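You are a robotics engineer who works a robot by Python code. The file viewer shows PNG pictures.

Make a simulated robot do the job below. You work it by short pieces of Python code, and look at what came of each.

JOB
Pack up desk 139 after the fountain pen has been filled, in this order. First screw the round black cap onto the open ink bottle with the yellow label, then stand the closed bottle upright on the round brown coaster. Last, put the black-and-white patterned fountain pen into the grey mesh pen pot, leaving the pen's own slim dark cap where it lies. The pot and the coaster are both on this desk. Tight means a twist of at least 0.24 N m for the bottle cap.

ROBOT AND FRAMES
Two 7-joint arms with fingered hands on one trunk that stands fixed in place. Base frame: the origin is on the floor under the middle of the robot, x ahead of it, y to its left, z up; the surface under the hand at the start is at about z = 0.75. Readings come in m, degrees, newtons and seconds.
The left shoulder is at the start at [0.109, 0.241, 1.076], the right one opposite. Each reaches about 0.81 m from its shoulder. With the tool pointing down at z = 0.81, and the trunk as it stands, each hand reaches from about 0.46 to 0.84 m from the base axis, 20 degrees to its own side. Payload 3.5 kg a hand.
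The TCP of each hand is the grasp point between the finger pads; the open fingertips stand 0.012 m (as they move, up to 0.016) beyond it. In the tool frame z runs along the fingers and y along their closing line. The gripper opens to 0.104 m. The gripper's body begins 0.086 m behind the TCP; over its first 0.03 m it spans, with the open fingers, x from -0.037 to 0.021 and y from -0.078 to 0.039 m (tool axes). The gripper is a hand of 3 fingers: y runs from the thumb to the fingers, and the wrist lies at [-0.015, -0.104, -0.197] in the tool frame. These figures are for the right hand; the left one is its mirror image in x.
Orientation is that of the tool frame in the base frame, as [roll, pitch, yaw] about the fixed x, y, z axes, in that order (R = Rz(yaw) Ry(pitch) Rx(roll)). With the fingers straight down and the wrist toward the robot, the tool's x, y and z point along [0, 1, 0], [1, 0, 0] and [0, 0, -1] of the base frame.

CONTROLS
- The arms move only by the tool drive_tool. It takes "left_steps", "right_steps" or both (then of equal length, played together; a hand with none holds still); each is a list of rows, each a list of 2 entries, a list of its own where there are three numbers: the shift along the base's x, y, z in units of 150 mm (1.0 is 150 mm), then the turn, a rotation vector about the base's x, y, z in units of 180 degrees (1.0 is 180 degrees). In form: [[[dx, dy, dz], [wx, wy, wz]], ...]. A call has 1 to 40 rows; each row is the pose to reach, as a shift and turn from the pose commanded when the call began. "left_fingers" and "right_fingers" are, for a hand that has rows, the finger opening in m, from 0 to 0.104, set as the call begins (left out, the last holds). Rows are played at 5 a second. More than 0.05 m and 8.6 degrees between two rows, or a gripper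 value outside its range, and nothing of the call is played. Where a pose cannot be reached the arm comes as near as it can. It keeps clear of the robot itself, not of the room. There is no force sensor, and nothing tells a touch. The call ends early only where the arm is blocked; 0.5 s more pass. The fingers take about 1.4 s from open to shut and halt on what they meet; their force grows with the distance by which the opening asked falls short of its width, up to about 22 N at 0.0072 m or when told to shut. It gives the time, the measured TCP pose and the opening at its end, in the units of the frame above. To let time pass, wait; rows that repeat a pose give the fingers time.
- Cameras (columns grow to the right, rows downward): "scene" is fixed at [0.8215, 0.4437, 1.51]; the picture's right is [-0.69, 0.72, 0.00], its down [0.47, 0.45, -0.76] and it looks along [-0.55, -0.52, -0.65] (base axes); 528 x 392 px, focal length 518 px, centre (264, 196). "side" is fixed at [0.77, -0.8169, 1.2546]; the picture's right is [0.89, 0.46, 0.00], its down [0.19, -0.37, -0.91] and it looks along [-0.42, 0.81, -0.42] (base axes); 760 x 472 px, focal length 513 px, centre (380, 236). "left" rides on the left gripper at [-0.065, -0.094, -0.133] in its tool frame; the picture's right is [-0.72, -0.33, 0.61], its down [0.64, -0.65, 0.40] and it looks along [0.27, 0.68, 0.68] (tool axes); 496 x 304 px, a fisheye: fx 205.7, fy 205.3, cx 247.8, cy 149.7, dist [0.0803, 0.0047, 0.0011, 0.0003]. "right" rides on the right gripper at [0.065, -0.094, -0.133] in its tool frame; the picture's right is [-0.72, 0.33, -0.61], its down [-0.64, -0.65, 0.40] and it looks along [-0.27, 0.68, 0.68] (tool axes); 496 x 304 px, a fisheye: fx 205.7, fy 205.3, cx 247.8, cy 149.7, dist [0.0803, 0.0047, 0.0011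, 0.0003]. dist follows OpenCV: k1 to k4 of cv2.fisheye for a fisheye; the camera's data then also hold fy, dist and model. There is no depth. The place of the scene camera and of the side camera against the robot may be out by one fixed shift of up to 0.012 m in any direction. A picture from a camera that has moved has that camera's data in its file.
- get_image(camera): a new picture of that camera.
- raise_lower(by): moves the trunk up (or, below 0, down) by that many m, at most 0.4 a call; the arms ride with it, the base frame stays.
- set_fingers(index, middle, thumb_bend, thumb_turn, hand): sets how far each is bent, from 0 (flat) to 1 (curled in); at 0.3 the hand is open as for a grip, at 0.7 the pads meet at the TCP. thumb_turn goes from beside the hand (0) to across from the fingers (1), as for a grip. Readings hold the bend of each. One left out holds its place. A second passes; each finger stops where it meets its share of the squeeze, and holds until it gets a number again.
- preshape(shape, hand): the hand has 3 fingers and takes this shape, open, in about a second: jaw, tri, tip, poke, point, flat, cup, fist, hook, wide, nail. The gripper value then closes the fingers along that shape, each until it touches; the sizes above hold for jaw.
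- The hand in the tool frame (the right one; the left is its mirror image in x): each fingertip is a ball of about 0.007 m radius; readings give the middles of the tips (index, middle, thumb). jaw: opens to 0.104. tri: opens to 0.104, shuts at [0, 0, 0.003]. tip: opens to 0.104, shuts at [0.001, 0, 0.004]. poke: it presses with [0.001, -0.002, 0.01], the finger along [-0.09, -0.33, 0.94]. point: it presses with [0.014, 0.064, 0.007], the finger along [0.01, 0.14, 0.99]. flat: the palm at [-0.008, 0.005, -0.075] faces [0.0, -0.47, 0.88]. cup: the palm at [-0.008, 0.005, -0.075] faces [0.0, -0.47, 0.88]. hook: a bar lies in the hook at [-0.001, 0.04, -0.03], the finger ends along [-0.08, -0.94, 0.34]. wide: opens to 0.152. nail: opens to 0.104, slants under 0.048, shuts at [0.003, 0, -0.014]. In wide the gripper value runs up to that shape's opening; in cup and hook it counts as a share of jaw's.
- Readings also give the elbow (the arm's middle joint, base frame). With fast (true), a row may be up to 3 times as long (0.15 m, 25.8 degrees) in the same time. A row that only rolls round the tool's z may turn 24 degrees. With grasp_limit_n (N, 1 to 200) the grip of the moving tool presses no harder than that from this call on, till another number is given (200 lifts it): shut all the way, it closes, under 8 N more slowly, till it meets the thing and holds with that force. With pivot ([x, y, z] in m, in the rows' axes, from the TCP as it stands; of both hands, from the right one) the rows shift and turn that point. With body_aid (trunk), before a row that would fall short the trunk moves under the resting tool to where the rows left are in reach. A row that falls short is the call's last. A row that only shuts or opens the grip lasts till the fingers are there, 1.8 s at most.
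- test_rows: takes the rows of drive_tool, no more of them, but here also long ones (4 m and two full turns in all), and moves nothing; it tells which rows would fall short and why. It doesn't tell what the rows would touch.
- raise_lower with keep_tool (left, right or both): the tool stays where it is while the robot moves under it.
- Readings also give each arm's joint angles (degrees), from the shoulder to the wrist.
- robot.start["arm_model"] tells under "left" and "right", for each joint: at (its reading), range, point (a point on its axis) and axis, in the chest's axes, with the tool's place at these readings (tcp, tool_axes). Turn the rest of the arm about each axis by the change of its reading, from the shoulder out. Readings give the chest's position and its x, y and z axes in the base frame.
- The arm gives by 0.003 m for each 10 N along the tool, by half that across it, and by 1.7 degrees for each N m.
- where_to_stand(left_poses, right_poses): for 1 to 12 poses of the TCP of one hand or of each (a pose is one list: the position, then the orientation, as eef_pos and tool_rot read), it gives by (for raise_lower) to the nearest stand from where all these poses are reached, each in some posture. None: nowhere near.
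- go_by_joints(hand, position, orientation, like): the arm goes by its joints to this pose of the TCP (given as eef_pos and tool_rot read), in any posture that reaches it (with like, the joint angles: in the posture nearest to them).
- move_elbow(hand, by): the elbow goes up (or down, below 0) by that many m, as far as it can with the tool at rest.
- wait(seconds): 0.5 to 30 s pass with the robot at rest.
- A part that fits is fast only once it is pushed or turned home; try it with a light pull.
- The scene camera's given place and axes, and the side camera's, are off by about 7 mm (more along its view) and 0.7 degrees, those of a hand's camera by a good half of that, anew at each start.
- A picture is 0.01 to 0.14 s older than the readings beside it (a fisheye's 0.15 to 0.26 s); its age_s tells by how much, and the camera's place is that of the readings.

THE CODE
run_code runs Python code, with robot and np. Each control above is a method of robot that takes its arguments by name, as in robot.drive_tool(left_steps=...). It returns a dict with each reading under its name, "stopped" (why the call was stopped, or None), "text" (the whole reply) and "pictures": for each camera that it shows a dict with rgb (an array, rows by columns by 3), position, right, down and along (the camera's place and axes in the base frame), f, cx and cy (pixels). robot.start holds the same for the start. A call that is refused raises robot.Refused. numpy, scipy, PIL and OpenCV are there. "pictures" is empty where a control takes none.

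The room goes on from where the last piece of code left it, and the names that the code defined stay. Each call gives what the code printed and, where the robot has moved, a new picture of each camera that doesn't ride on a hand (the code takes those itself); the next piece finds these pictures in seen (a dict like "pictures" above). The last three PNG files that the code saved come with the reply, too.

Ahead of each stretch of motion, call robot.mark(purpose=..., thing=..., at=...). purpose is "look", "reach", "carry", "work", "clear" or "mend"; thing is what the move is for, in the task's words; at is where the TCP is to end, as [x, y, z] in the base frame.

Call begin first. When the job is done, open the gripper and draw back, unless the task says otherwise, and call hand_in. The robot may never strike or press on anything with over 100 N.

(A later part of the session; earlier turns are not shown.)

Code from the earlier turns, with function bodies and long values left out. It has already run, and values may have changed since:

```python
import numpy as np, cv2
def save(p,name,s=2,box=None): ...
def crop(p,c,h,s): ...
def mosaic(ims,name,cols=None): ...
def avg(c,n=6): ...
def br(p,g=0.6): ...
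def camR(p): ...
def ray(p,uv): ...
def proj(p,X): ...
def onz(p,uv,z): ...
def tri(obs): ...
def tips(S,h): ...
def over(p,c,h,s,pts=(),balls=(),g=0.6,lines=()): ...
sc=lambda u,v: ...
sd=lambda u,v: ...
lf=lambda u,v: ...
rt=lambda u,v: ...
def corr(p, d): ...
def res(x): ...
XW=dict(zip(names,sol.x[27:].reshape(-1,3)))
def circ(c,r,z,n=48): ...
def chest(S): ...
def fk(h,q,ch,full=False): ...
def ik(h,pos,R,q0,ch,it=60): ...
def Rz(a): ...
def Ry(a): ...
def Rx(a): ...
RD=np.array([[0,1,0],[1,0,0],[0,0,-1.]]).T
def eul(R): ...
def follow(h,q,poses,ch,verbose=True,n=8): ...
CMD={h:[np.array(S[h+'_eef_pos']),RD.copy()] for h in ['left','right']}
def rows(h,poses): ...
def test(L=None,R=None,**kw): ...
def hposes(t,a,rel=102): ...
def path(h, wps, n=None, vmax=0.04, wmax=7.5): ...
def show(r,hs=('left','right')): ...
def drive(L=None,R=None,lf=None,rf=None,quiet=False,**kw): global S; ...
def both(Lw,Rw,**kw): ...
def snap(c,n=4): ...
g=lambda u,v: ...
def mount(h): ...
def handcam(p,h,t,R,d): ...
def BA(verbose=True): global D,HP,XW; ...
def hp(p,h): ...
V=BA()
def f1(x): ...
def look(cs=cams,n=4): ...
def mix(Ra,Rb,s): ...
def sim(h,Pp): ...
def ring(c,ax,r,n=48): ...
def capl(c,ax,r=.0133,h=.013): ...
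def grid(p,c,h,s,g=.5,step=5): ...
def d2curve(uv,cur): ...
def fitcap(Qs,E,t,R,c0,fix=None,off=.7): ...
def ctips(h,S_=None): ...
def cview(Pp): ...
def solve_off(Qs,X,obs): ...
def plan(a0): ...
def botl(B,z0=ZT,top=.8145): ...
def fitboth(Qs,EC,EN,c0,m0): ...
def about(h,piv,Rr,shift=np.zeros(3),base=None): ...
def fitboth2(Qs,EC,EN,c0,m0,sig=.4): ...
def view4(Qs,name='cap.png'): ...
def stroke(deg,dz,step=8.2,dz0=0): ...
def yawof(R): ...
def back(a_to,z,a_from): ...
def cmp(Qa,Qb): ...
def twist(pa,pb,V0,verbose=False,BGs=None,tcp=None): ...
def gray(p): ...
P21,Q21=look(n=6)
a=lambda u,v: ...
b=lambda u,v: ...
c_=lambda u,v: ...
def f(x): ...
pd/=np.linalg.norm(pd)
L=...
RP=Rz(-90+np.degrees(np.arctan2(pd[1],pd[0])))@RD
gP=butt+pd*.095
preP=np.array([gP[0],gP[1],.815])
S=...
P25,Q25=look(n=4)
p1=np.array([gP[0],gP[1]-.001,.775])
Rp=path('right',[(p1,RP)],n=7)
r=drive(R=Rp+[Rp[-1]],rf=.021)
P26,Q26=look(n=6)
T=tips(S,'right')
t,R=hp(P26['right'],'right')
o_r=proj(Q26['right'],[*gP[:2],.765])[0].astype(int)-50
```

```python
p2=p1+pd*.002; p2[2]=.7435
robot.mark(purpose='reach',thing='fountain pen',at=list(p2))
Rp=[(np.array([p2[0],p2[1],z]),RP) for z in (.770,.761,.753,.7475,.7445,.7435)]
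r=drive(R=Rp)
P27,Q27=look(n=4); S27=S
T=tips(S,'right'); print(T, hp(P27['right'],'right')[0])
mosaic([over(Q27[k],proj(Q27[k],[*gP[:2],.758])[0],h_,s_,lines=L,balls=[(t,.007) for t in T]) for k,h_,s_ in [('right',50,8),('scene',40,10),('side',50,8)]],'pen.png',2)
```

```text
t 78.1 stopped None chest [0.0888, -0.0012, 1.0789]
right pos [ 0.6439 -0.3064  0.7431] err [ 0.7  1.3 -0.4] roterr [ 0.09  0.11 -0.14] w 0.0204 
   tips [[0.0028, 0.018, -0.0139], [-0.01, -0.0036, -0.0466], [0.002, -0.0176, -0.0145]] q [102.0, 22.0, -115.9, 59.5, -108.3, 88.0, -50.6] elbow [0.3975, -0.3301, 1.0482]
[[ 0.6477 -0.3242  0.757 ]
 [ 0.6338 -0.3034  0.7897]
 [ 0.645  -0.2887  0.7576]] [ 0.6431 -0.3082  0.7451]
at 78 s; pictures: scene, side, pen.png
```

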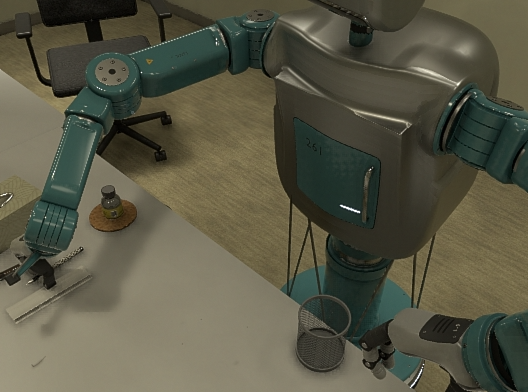

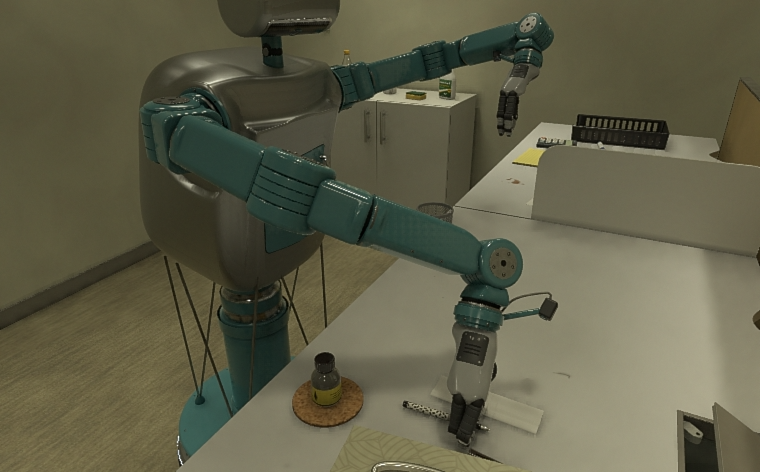

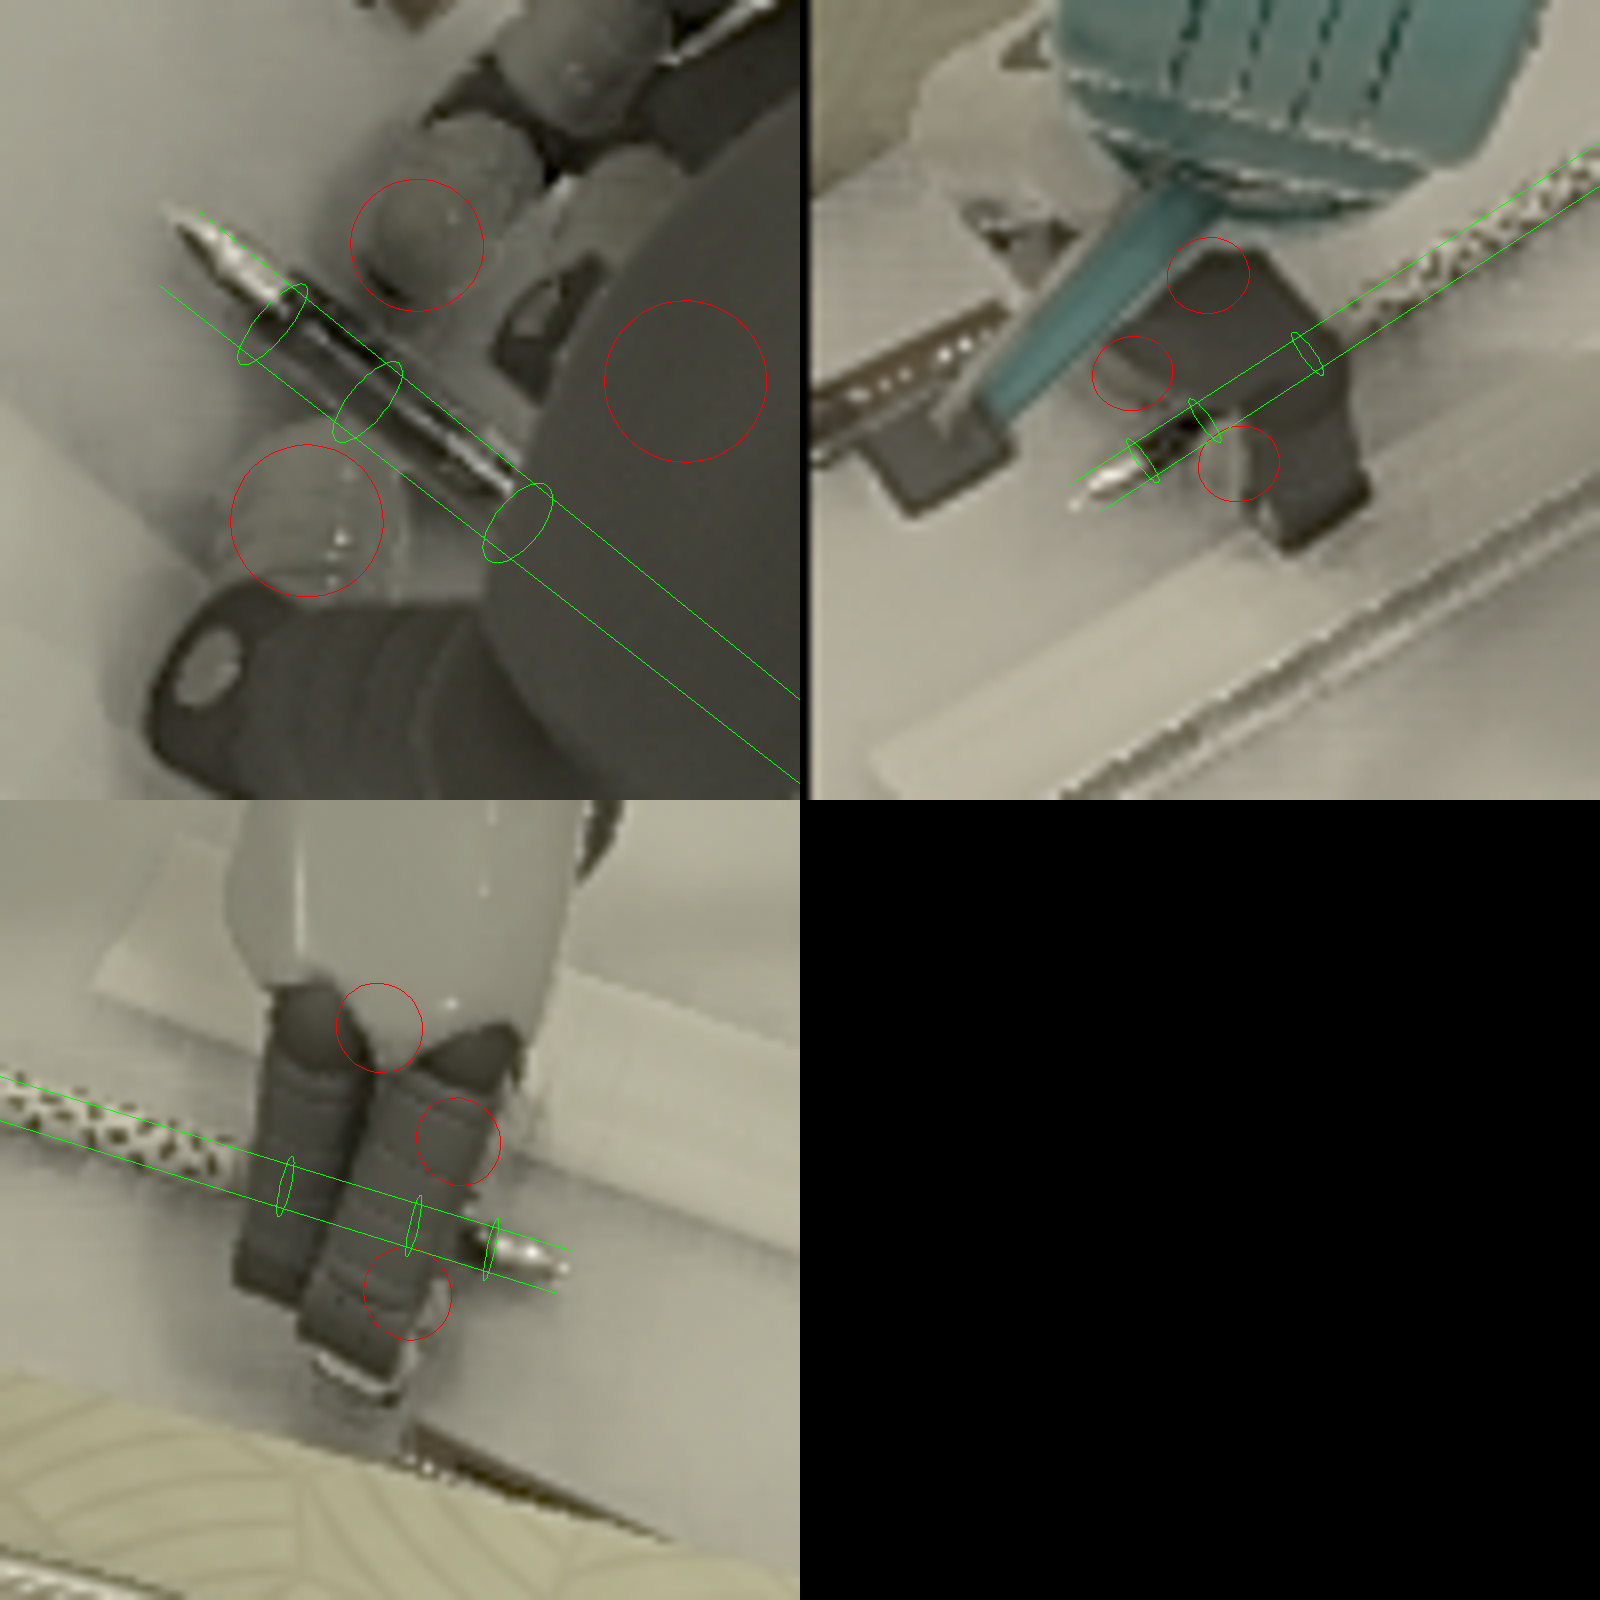

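```python
p3=p2+[0,0,-.0015]
r=drive(R=[(p3,RP)])
r=drive(R=[(p3,RP)]*3,rf=0.0,grasp_limit_n=5)
P28,Q28=look(n=4); S28=S
mosaic([grid(q['right'],(240,180),45,8) for q in (Q26,Q27,Q28)]+[grid(Q28['scene'],(45,270),45,8)],'pen.png',2)
```

```text
t 78.7 stopped None chest [0.0885, -0.0011, 1.079]
right pos [ 0.6449 -0.3084  0.7429] err [ 1.7 -0.7  0.9] roterr [ 0.11 -0.09 -0.04] w 0.021 
   tips [[0.0028, 0.018, -0.0139], [-0.01, -0.0036, -0.0466], [0.002, -0.0176, -0.0145]] q [101.8, 22.0, -115.9, 59.3, -108.4, 87.9, -50.5] elbow [0.3983, -0.3285, 1.0475]
t 79.8 stopped None chest [0.0884, -0.0011, 1.079]
right pos [ 0.6445 -0.308   0.7433] err [ 1.3 -0.3  1.3] roterr [ 0.01 -0.1  -0.04] w 0.0056 
   tips [[0.0034, 0.0093, -0.0129], [-0.01, -0.0036, -0.0466], [0.001, -0.0113, -0.0156]] q [101.9, 22.0, -116.0, 59.3, -108.5, 87.9, -50.5] elbow [0.397, -0.331, 1.0479]
origin 195 135 scale 8
origin 195 135 scale 8
origin 195 135 scale 8
origin 0 225 scale 8
at 80 s; pictures: scene, side, pen.png
```

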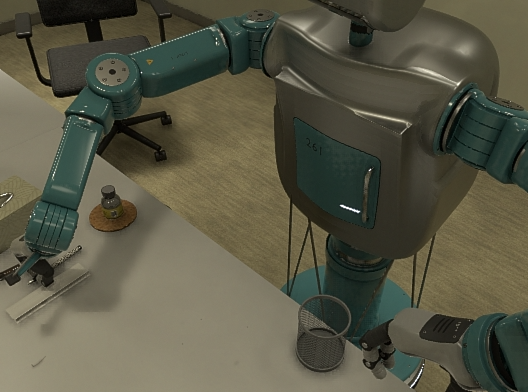

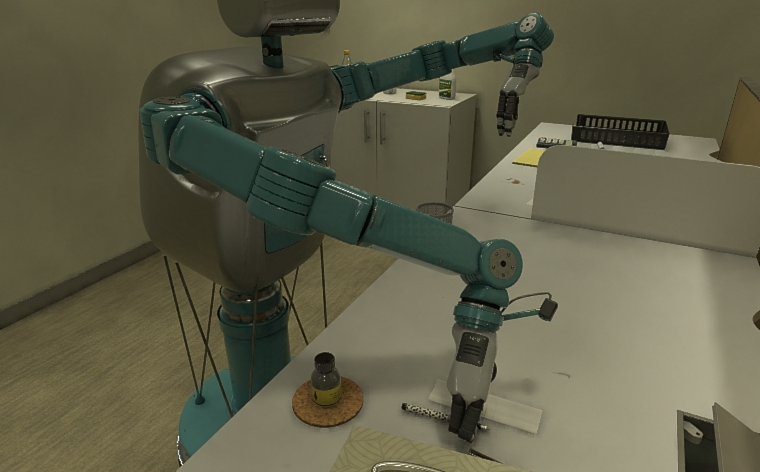

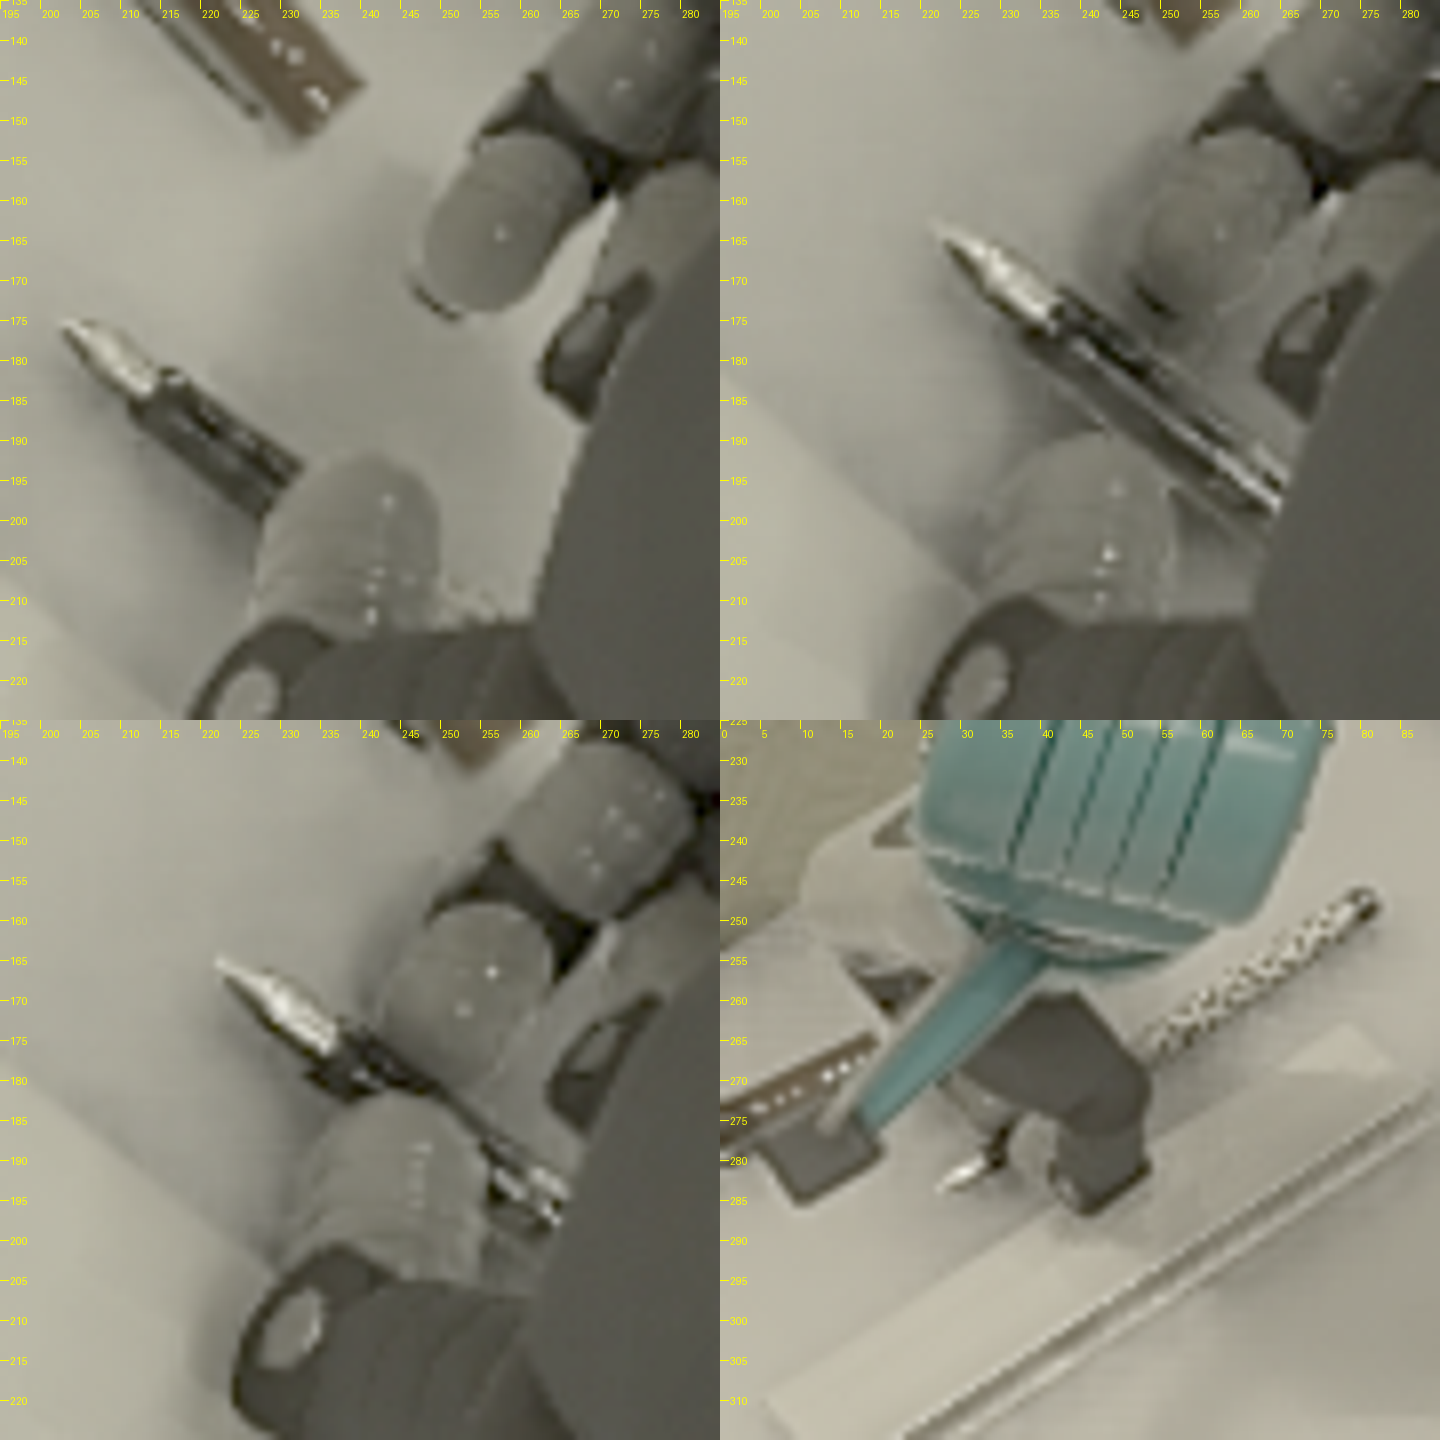

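```python
Rp=[(p3+[0,0,z],RP) for z in (.003,.008,.015,.023,.031,.037,.04)]
robot.mark(purpose='carry',thing='fountain pen',at=list(Rp[-1][0]))
r=drive(R=Rp)
P29,Q29=look(n=4); S29=S
mosaic([grid(Q29['right'],(240,180),45,8),grid(Q29['scene'],(45,262),45,8),grid(Q29['side'],(455,400),60,6)],'pen.png',2)
```

```text
t 82.1 stopped None chest [0.0888, -0.0012, 1.0789]
right pos [ 0.6431 -0.3075  0.7808] err [-0.1  0.2 -1.2] roterr [ 0.2   0.01 -0.04] w 0.0047 
   tips [[0.0045, 0.0081, -0.0136], [-0.0095, -0.0043, -0.0573], [0.001, -0.0113, -0.0156]] q [106.2, 23.9, -114.9, 63.5, -107.1, 91.6, -51.2] elbow [0.394, -0.338, 1.0724]
origin 195 135 scale 8
origin 0 217 scale 8
origin 395 340 scale 6
at 82 s; pictures: scene, side, pen.png
```

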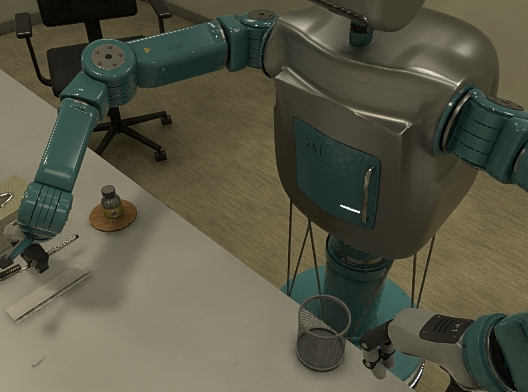

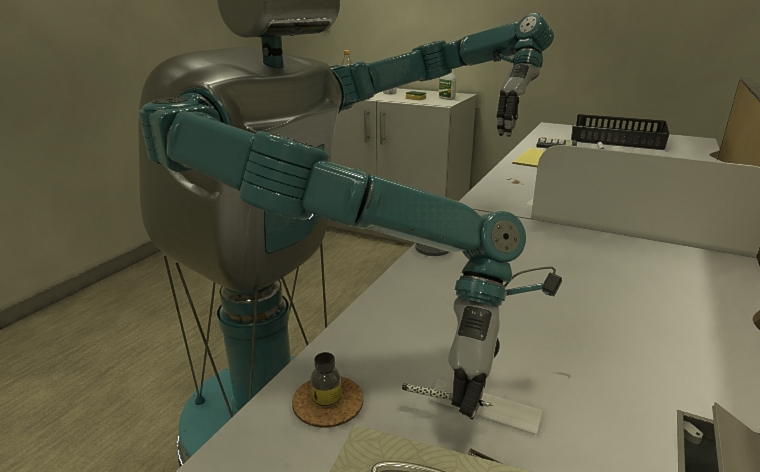

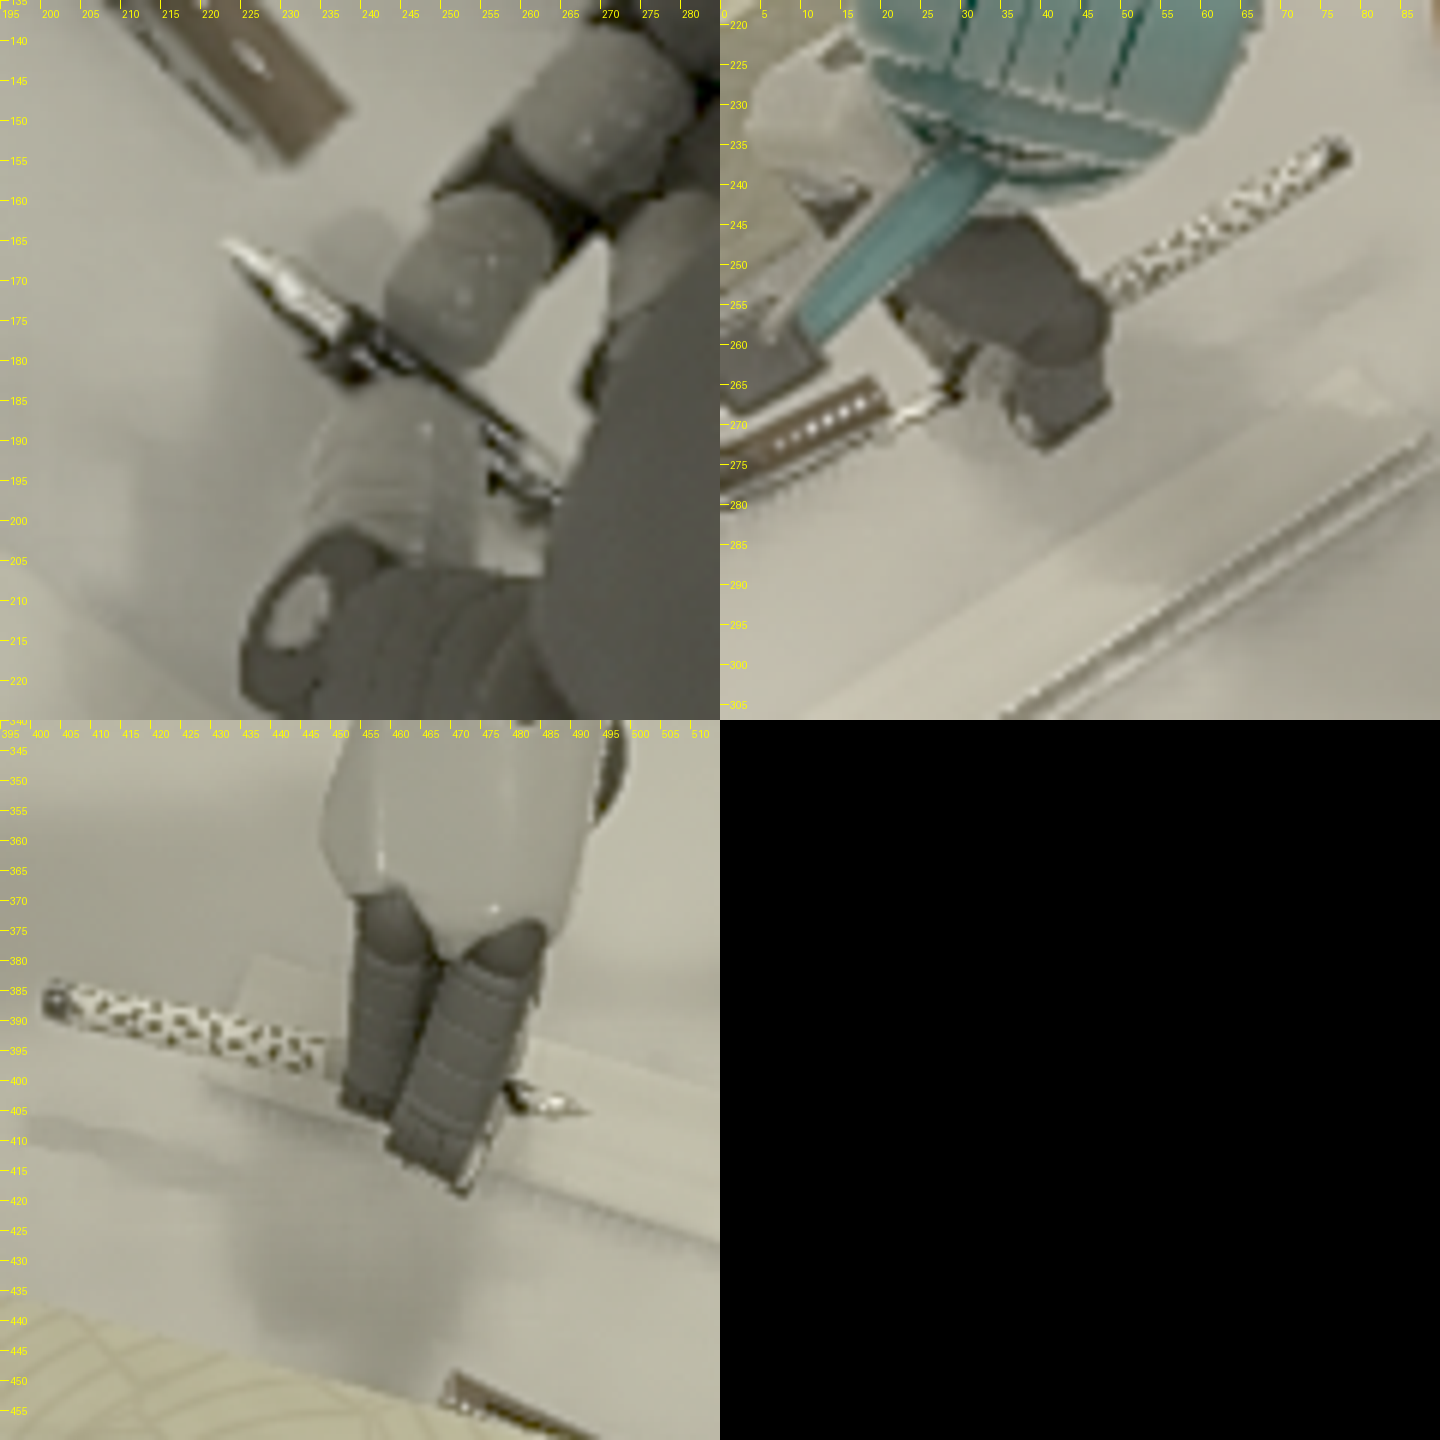

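```python
bt,e1=tri([(Q29['scene'],(77.3,236.3)),(Q29['side'],(403.7,387))]); nb,e2=tri([(Q29['scene'],(21.2,269.3)),(Q29['side'],(492.8,405.2)),(Q29['right'],(222.6,164.8))])
print(bt,e1,nb,e2)
t,R=CMD['right']; btT=R.T@(bt-t); nbT=R.T@(nb-t); aT=(nbT-btT)/np.linalg.norm(nbT-btT); btT=btT-aT*.003; print(btT,nbT,aT)
PT=np.array([.397,.176]); pl=[circ(PT,.040,.8475),circ(PT,.040,.7500),circ(PT,.037,.8475)]
mosaic([over(Q29['scene'],proj(Q29['scene'],[*PT,.8])[0],45,8,lines=pl),over(V[0,'side'],proj(Q29['side'],[*PT,.8])[0],36,10,lines=pl),over(Q21['left'],(385,62),72,5,lines=pl),over(Q29['left'],proj(Q29['left'],[*PT,.8])[0],45,8,lines=pl)],'cap.png',2)
```

```text
[ 0.5489 -0.3153  0.7864] [array([ 0., -0.]), array([0.1, 0. ])] [ 0.6693 -0.3042  0.7951] [array([-0.5,  0.6]), array([0.4, 0.2]), array([2.2, 1.2])]
[-0.0976  0.0024 -0.0042] [ 0.0262 -0.002  -0.0131] [ 0.9968 -0.0356 -0.072 ]
at 82 s; pictures: cap.png
```

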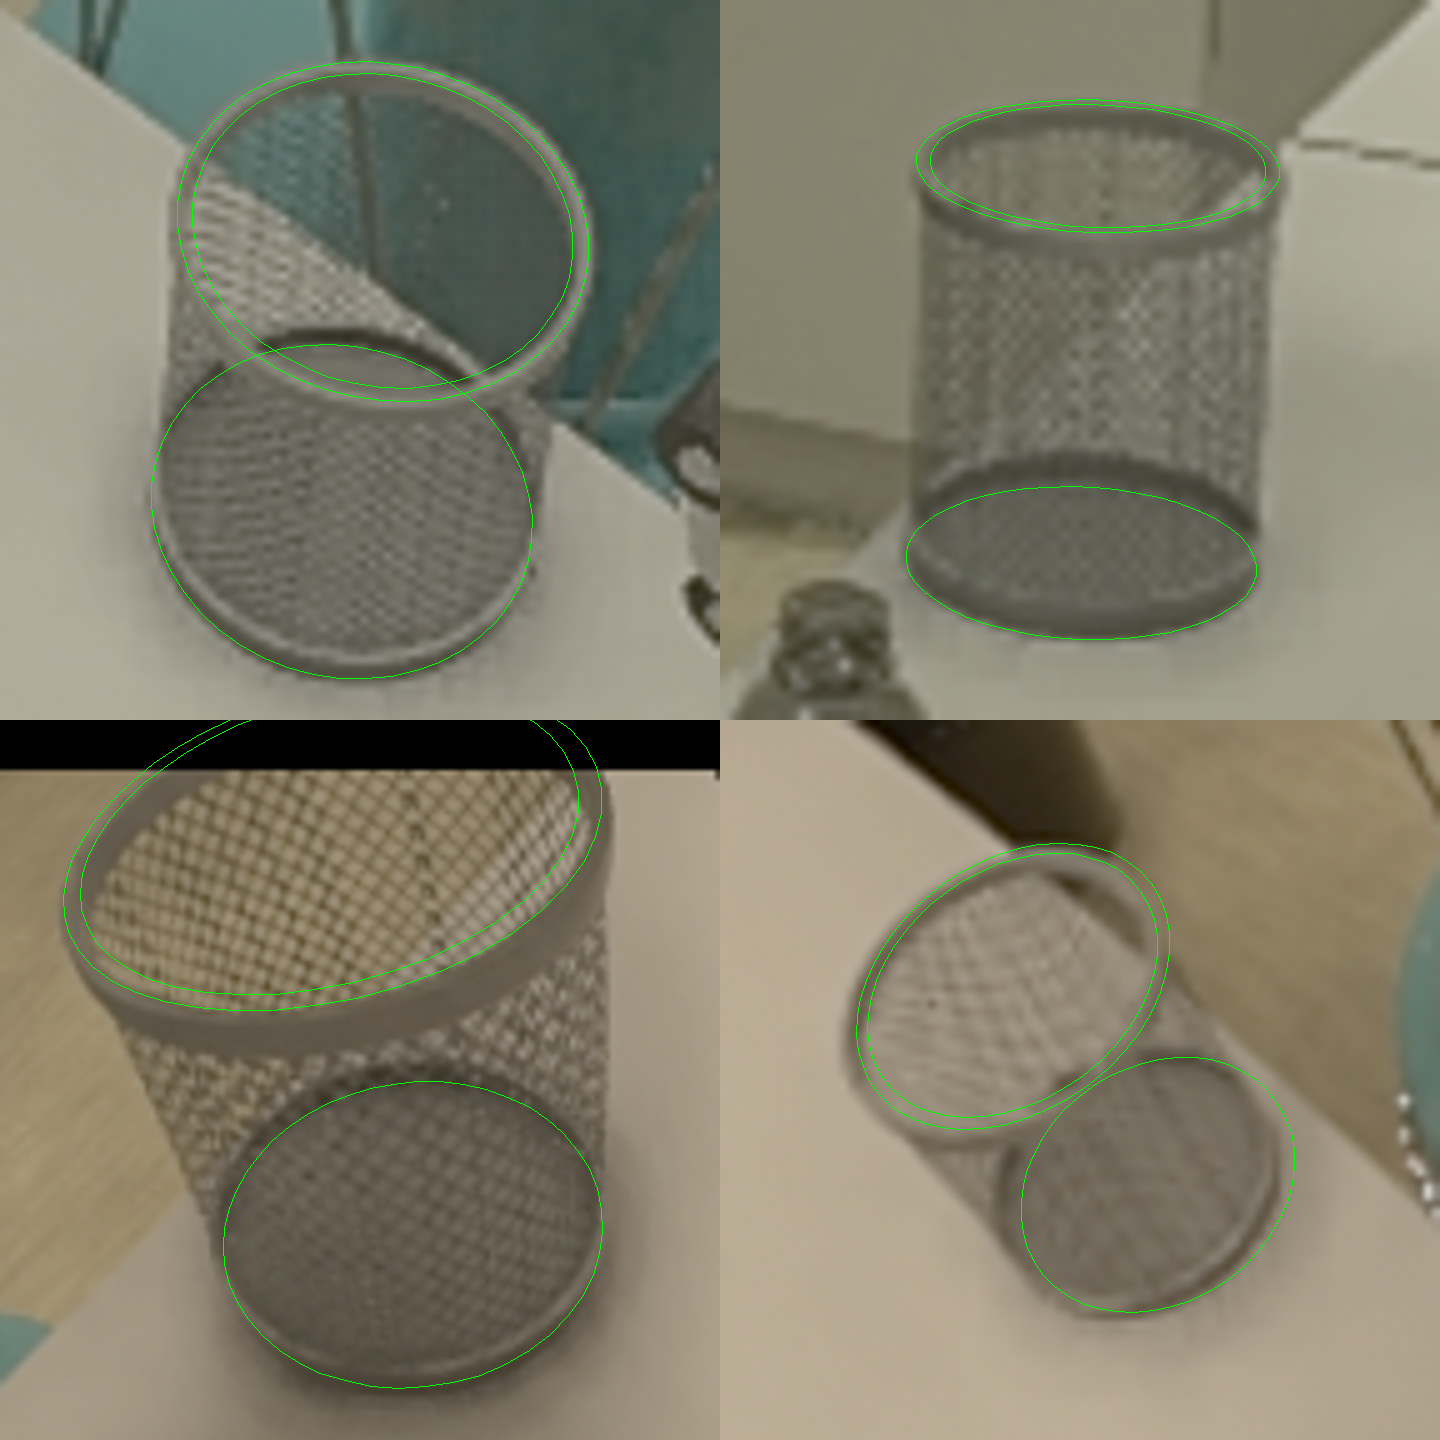

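```python
t,R=hp(P29['right'],'right')
for uv,yt in [((451.5,403.5),.035),((454,370),.035),((448.5,360),.02)]:
    o,d=ray(Q29['side'],uv); o=R.T@(o-t); d=R.T@d; print('edge of middle finger/palm',o+d*(yt-o[1])/d[1])
chains=[[((.004,.008,-.014),.0075),((.005,.027,-.018),.008),((.008,.047,-.032),.0095),((.012,.03,-.075),.011)],
[((.003,.02,-.014),.0075),((.005,.038,-.018),.008),((.008,.055,-.035),.0095)],
[((-.0095,-.004,-.05),.0075),((-.011,.003,-.032),.008),((-.012,.028,-.026),.0095),((-.016,.03,-.075),.011)],
[((.001,-.011,-.0155),.0075),((.001,-.037,-.023),.0105),((0,-.045,-.06),.015)],
[((.001,-.02,-.0155),.0075),((.001,-.046,-.023),.0105),((0,-.05,-.06),.015)],
[((-.01,.02,-.085),.02),((-.012,-.04,-.11),.025)]]
SP=[];SR=[]
for c_ in chains:
    for (a_,ra),(b_,rb) in zip(c_,c_[1:]):
        for s in np.linspace(0,1,7): SP.append(np.array(a_)*(1-s)+np.array(b_)*s); SR.append(ra*(1-s)+rb*s)
SP=np.array(SP);SR=np.array(SR); PT=np.array([.3975,.1765]); gT=np.array([.002,-.001,-.0115])
def clear(p,R):
    X=p+SP@R.T; rr=np.linalg.norm(X[:,:2]-PT,axis=1)
    return (np.hypot(np.maximum(np.abs(rr-.0388)-.0015,0),np.maximum(X[:,2]-.847,0))-SR).min()
out=[]
for pitch in (0,10,15,20,25,30):
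  for roll in (0,6,12):
    R=Rz(28)@Rx(-pitch)@Ry(-roll)@Rx(90)@RD; best=None
    for dx in np.arange(-.024,.0241,.004):
      for dy in np.arange(-.024,.0241,.004):
        g=np.array([PT[0]+dx,PT[1]+dy,0]); p=g-R@gT
        if np.linalg.norm((p+R@btT)[:2]-PT)>.025 or np.hypot(dx,dy)>.025: continue
        for z in np.arange(.85,.89,.001):
            if clear(p+[0,0,z],R)>.005: break
        bz=(p+R@btT)[2]+z
        if best is None or bz<best[0]: best=(round(bz,4),pitch,roll,round(dx,3),round(dy,3),round(z,3))
    if best: print(best)
```

```text
edge of middle finger/palm [-0.0182  0.035  -0.0325]
edge of middle finger/palm [-0.0178  0.035  -0.0843]
edge of middle finger/palm [-0.0292  0.02   -0.0846]
(np.float64(0.7734), 0, 0, np.float64(0.02), np.float64(-0.012), np.float64(0.873))
(np.float64(0.7733), 0, 6, np.float64(0.012), np.float64(-0.02), np.float64(0.872))
(np.float64(0.7753), 0, 12, np.float64(-0.02), np.float64(-0.012), np.float64(0.872))
(np.float64(0.7717), 10, 0, np.float64(-0.012), np.float64(0.02), np.float64(0.871))
(np.float64(0.7696), 10, 6, np.float64(-0.012), np.float64(0.02), np.float64(0.868))
(np.float64(0.7685), 10, 12, np.float64(-0.024), np.float64(0.0), np.float64(0.865))
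(np.float64(0.7689), 15, 0, np.float64(-0.024), np.float64(0.0), np.float64(0.867))
(np.float64(0.7668), 15, 6, np.float64(-0.016), np.float64(0.016), np.float64(0.864))
(np.float64(0.7687), 15, 12, np.float64(-0.024), np.float64(-0.004), np.float64(0.864))
(np.float64(0.7659), 20, 0, np.float64(-0.02), np.float64(0.012), np.float64(0.862))
(np.float64(0.7658), 20, 6, np.float64(-0.024), np.float64(-0.004), np.float64(0.861))
(np.float64(0.7696), 20, 12, np.float64(-0.024), np.float64(-0.004), np.float64(0.863))
(np.float64(0.7657), 25, 0, np.float64(-0.016), np.float64(0.016), np.float64(0.859))
(np.float64(0.7685), 25, 6, np.float64(-0.02), np.float64(0.004), np.float64(0.861))
(np.float64(0.7723), 25, 12, np.float64(-0.024), np.float64(0.004), np.float64(0.863))
(np.float64(0.7691), 30, 0, np.float64(-0.02), np.float64(0.012), np.float64(0.859))
(np.float64(0.7719), 30, 6, np.float64(-0.016), np.float64(0.016), np.float64(0.861))
at 82 s; pictures: none, as the robot has not moved
```

```python
RQ=Rz(28)@Rx(-20)@Ry(-3)@Rx(90)@RD
gq=np.array([PT[0]-.014,PT[1]+.011,.864]); pQ=gq-RQ@gT
print(pQ,'butt',pQ+RQ@btT,np.linalg.norm((pQ+RQ@btT)[:2]-PT),'clear',clear(pQ,RQ))
upQ=pQ+[0,0,.097]; p0=CMD['right'][0]
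Rw=[(p0+[-.005,.01,.05],mix(RP,RQ,.03),2),((.56,-.10,.94),mix(RP,RQ,.55)),(upQ+[.025,-.05,.012],mix(RP,RQ,.96)),(upQ,RQ,1.5)]
Rp=path('right',Rw,vmax=.035,wmax=7); print(len(Rp)); t_=test(R=Rp+[(pQ,RQ)])
with np.printoptions(precision=3,linewidth=200): print(np.array([p+R@btT for p,R in Rp])[::2]); print(sim('right',Rp)[::4].round(2))
if 'every row is in reach' in t_['text']:
    robot.mark(purpose='carry',thing='fountain pen',at=list(pQ))
    r=drive(R=Rp+[Rp[-1]])
    P30,Q30=look(n=4); S30=S
    t,R=CMD['right']; pen=[np.array([t+R@btT,t+R@nbT])]; pl=[circ(PT,.040,.847),circ(PT,.040,.7500)]
    mosaic([over(Q30[k],proj(Q30[k],[*PT,.87])[0],h_,s_,lines=pl+pen) for k,h_,s_ in [('scene',80,5),('side',66,6),('left',80,5),('right',100,4)]],'cap.png',2)
```

```text
[0.3797 0.197  0.8582] butt [0.4038 0.1676 0.7682] 0.01085562833721812 clear 0.006766694154206131
24
every row is in reach
right fingertips at the last pose, as now bent (base frame): [[0.393, 0.191, 0.866], [0.404, 0.146, 0.868], [0.377, 0.18, 0.864]]
[[ 0.545 -0.316  0.795]
 [ 0.542 -0.311  0.833]
 [ 0.537 -0.306  0.854]
 [ 0.532 -0.285  0.869]
 [ 0.527 -0.251  0.878]
 [ 0.521 -0.208  0.883]
 [ 0.515 -0.162  0.882]
 [ 0.501 -0.108  0.882]
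 [ 0.478 -0.044  0.881]
 [ 0.452  0.026  0.88 ]
 [ 0.427  0.099  0.879]
 [ 0.408  0.156  0.869]]
[[ 107.     25.   -114.     65.   -108.     93.    -52.      0.64   -0.31    0.79    0.62   -0.2     0.99    0.39   -0.34    1.07    0.7    -0.21    0.92]
 [ 116.     37.   -108.     87.   -108.     89.    -54.      0.63   -0.28    0.86    0.57   -0.22    1.07    0.36   -0.4     1.12    0.65   -0.19    1.01]
 [ 115.     47.    -97.    106.   -109.     78.    -60.      0.6    -0.19    0.91    0.5    -0.22    1.11    0.33   -0.44    1.11    0.57   -0.15    1.08]
 [ 107.     50.    -87.    118.   -111.     61.    -66.      0.56   -0.1     0.94    0.46   -0.21    1.11    0.32   -0.45    1.09    0.5    -0.11    1.11]
 [  96.     44.    -80.    125.   -121.     47.    -66.      0.49    0.01    0.96    0.42   -0.16    1.08    0.34   -0.43    1.04    0.43   -0.06    1.1 ]
 [  80.     26.    -74.    123.   -133.     38.    -76.      0.41    0.14    0.97    0.39   -0.08    1.03    0.37   -0.35    0.97    0.36    0.01    1.08]]
t 87.3 stopped None chest [0.0884, -0.0, 1.0809]
right pos [0.3811 0.1965 0.9555] err [ 1.4 -0.5  0.3] roterr [-0.29 -0.09 -0.25] w 0.0044 
   tips [[0.0045, 0.0081, -0.0136], [-0.0095, -0.0043, -0.0573], [0.001, -0.0113, -0.0156]] q [85.4, 16.8, -86.0, 116.5, -148.3, 27.9, -62.1] elbow [0.3921, -0.3007, 0.9844]
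at 87 s; pictures: scene, side, cap.png
```

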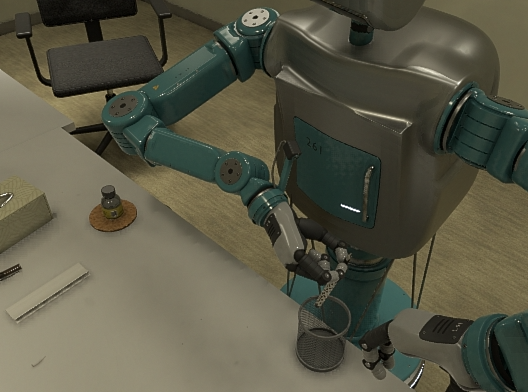

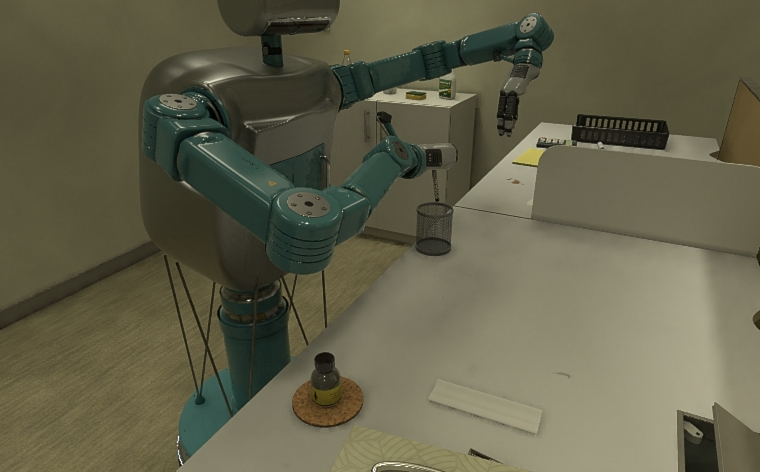

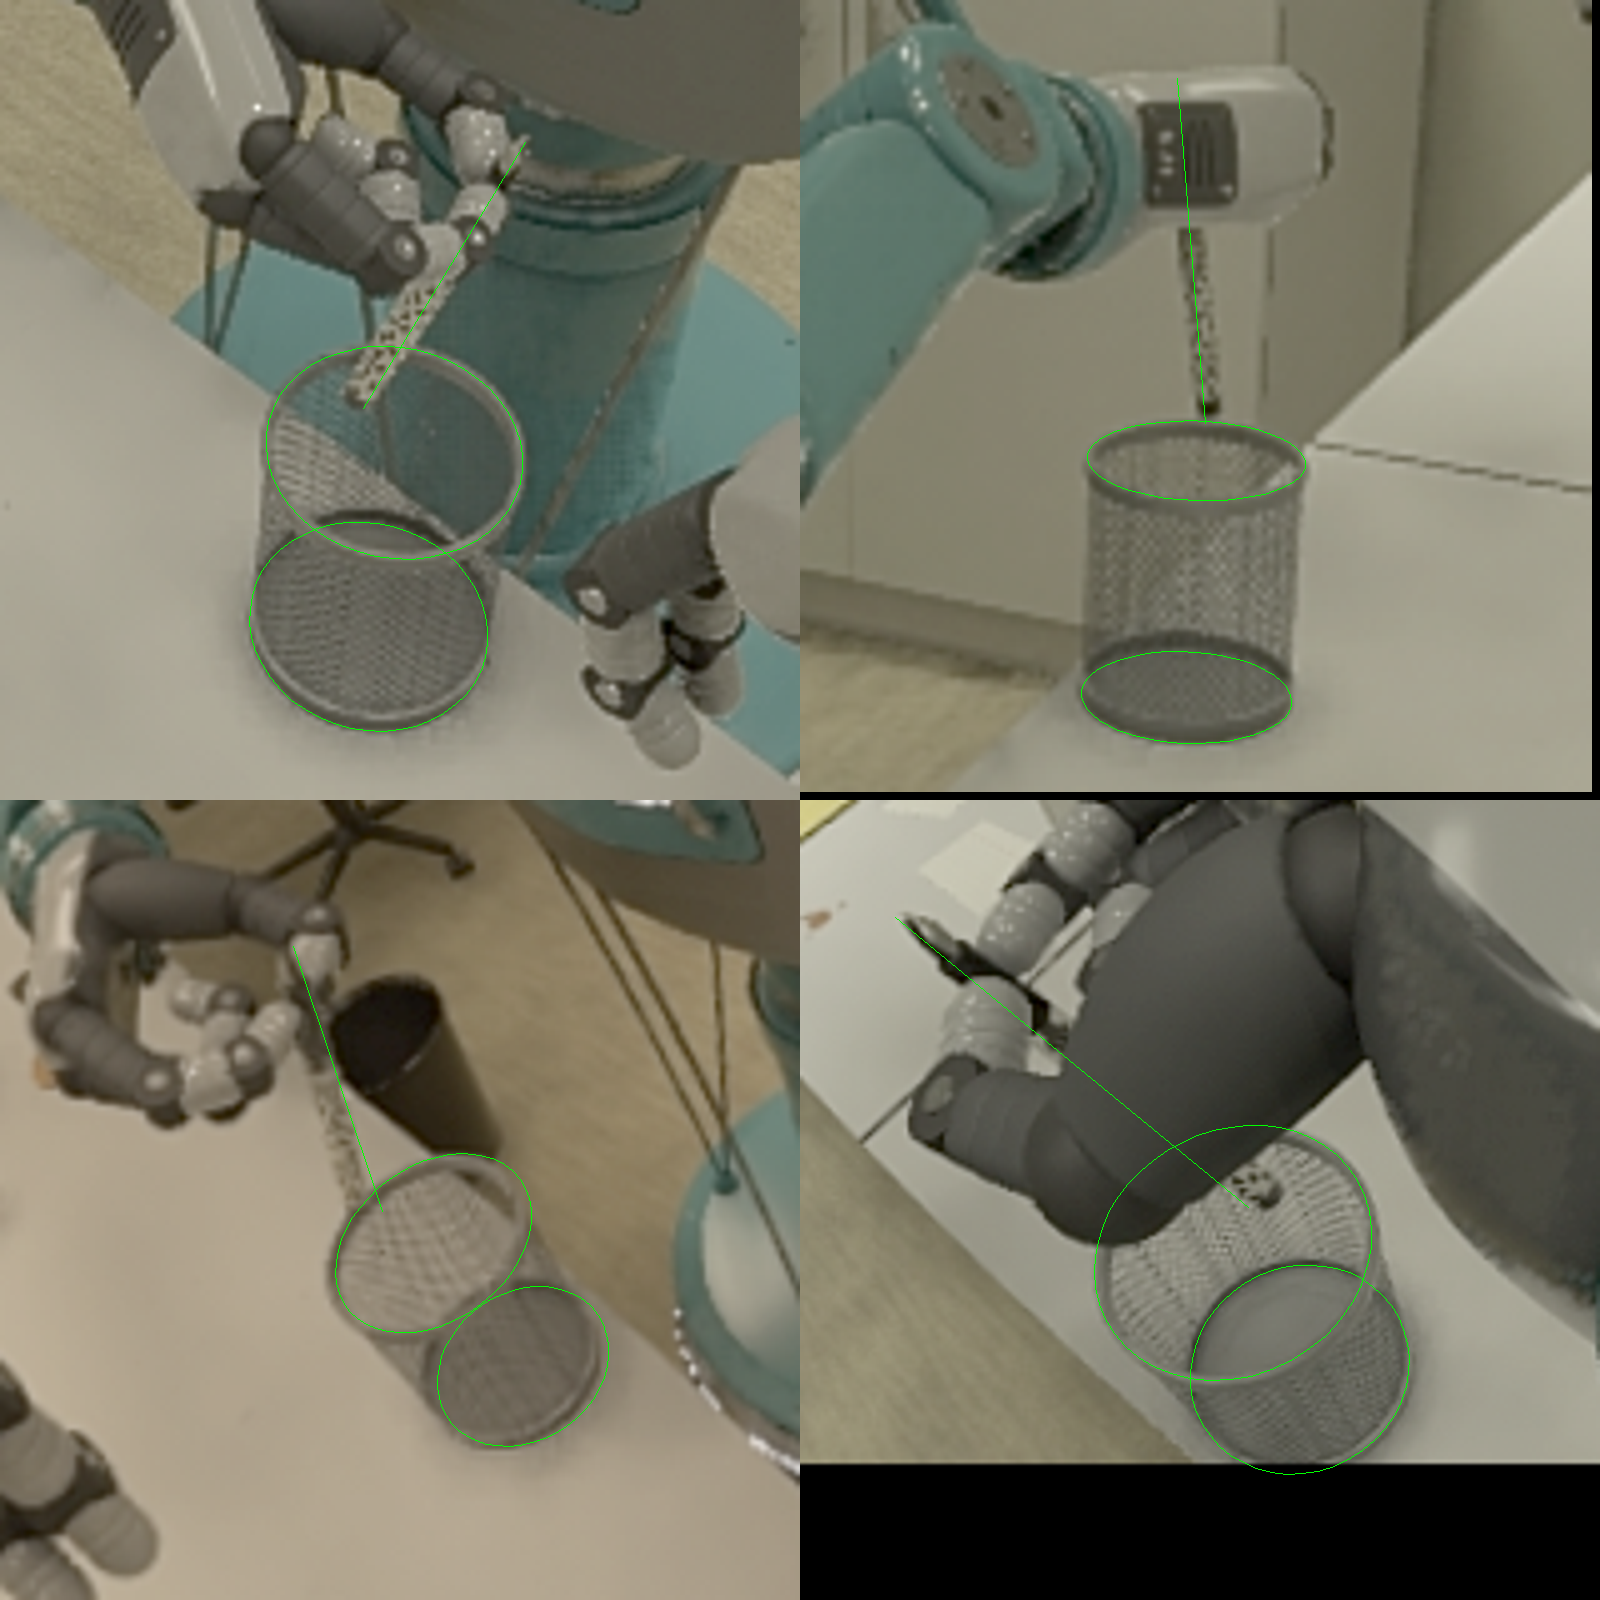

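```python
pQ2=pQ+[-.001,.001,-.002]; print(clear(pQ2,RQ))
Rp=path('right',[(pQ2,RQ)],vmax=.02); t_=test(R=Rp)
robot.mark(purpose='carry',thing='fountain pen',at=list(pQ2))
r=drive(R=Rp)
P31,Q31=look(n=4); S31=S
t,R=CMD['right']; pen=[np.array([t+R@btT,t+R@nbT])]
mosaic([over(Q31[k],proj(Q31[k],[*PT,.82])[0],h_,s_,lines=pl+pen) for k,h_,s_ in [('scene',57,7),('side',50,8),('left',57,7)]]+[over(Q31['right'],(270,200),100,4,lines=pl+pen)],'cap.png',2)
```

```text
0.005073956522174433
every row is in reach
right fingertips at the last pose, as now bent (base frame): [[0.392, 0.192, 0.864], [0.403, 0.147, 0.866], [0.376, 0.181, 0.862]]
t 89.1 stopped None chest [0.0884, -0.0001, 1.0806]
right pos [0.3804 0.1999 0.854 ] err [ 1.7  1.9 -2.2] roterr [-0.15  0.06 -0.35] w 0.0044 
   tips [[0.0045, 0.0081, -0.0136], [-0.0095, -0.0043, -0.0573], [0.001, -0.0113, -0.0156]] q [65.5, 16.3, -83.4, 108.1, -148.6, 21.9, -82.6] elbow [0.3421, -0.2959, 0.891]
at 89 s; pictures: scene, side, cap.png
```

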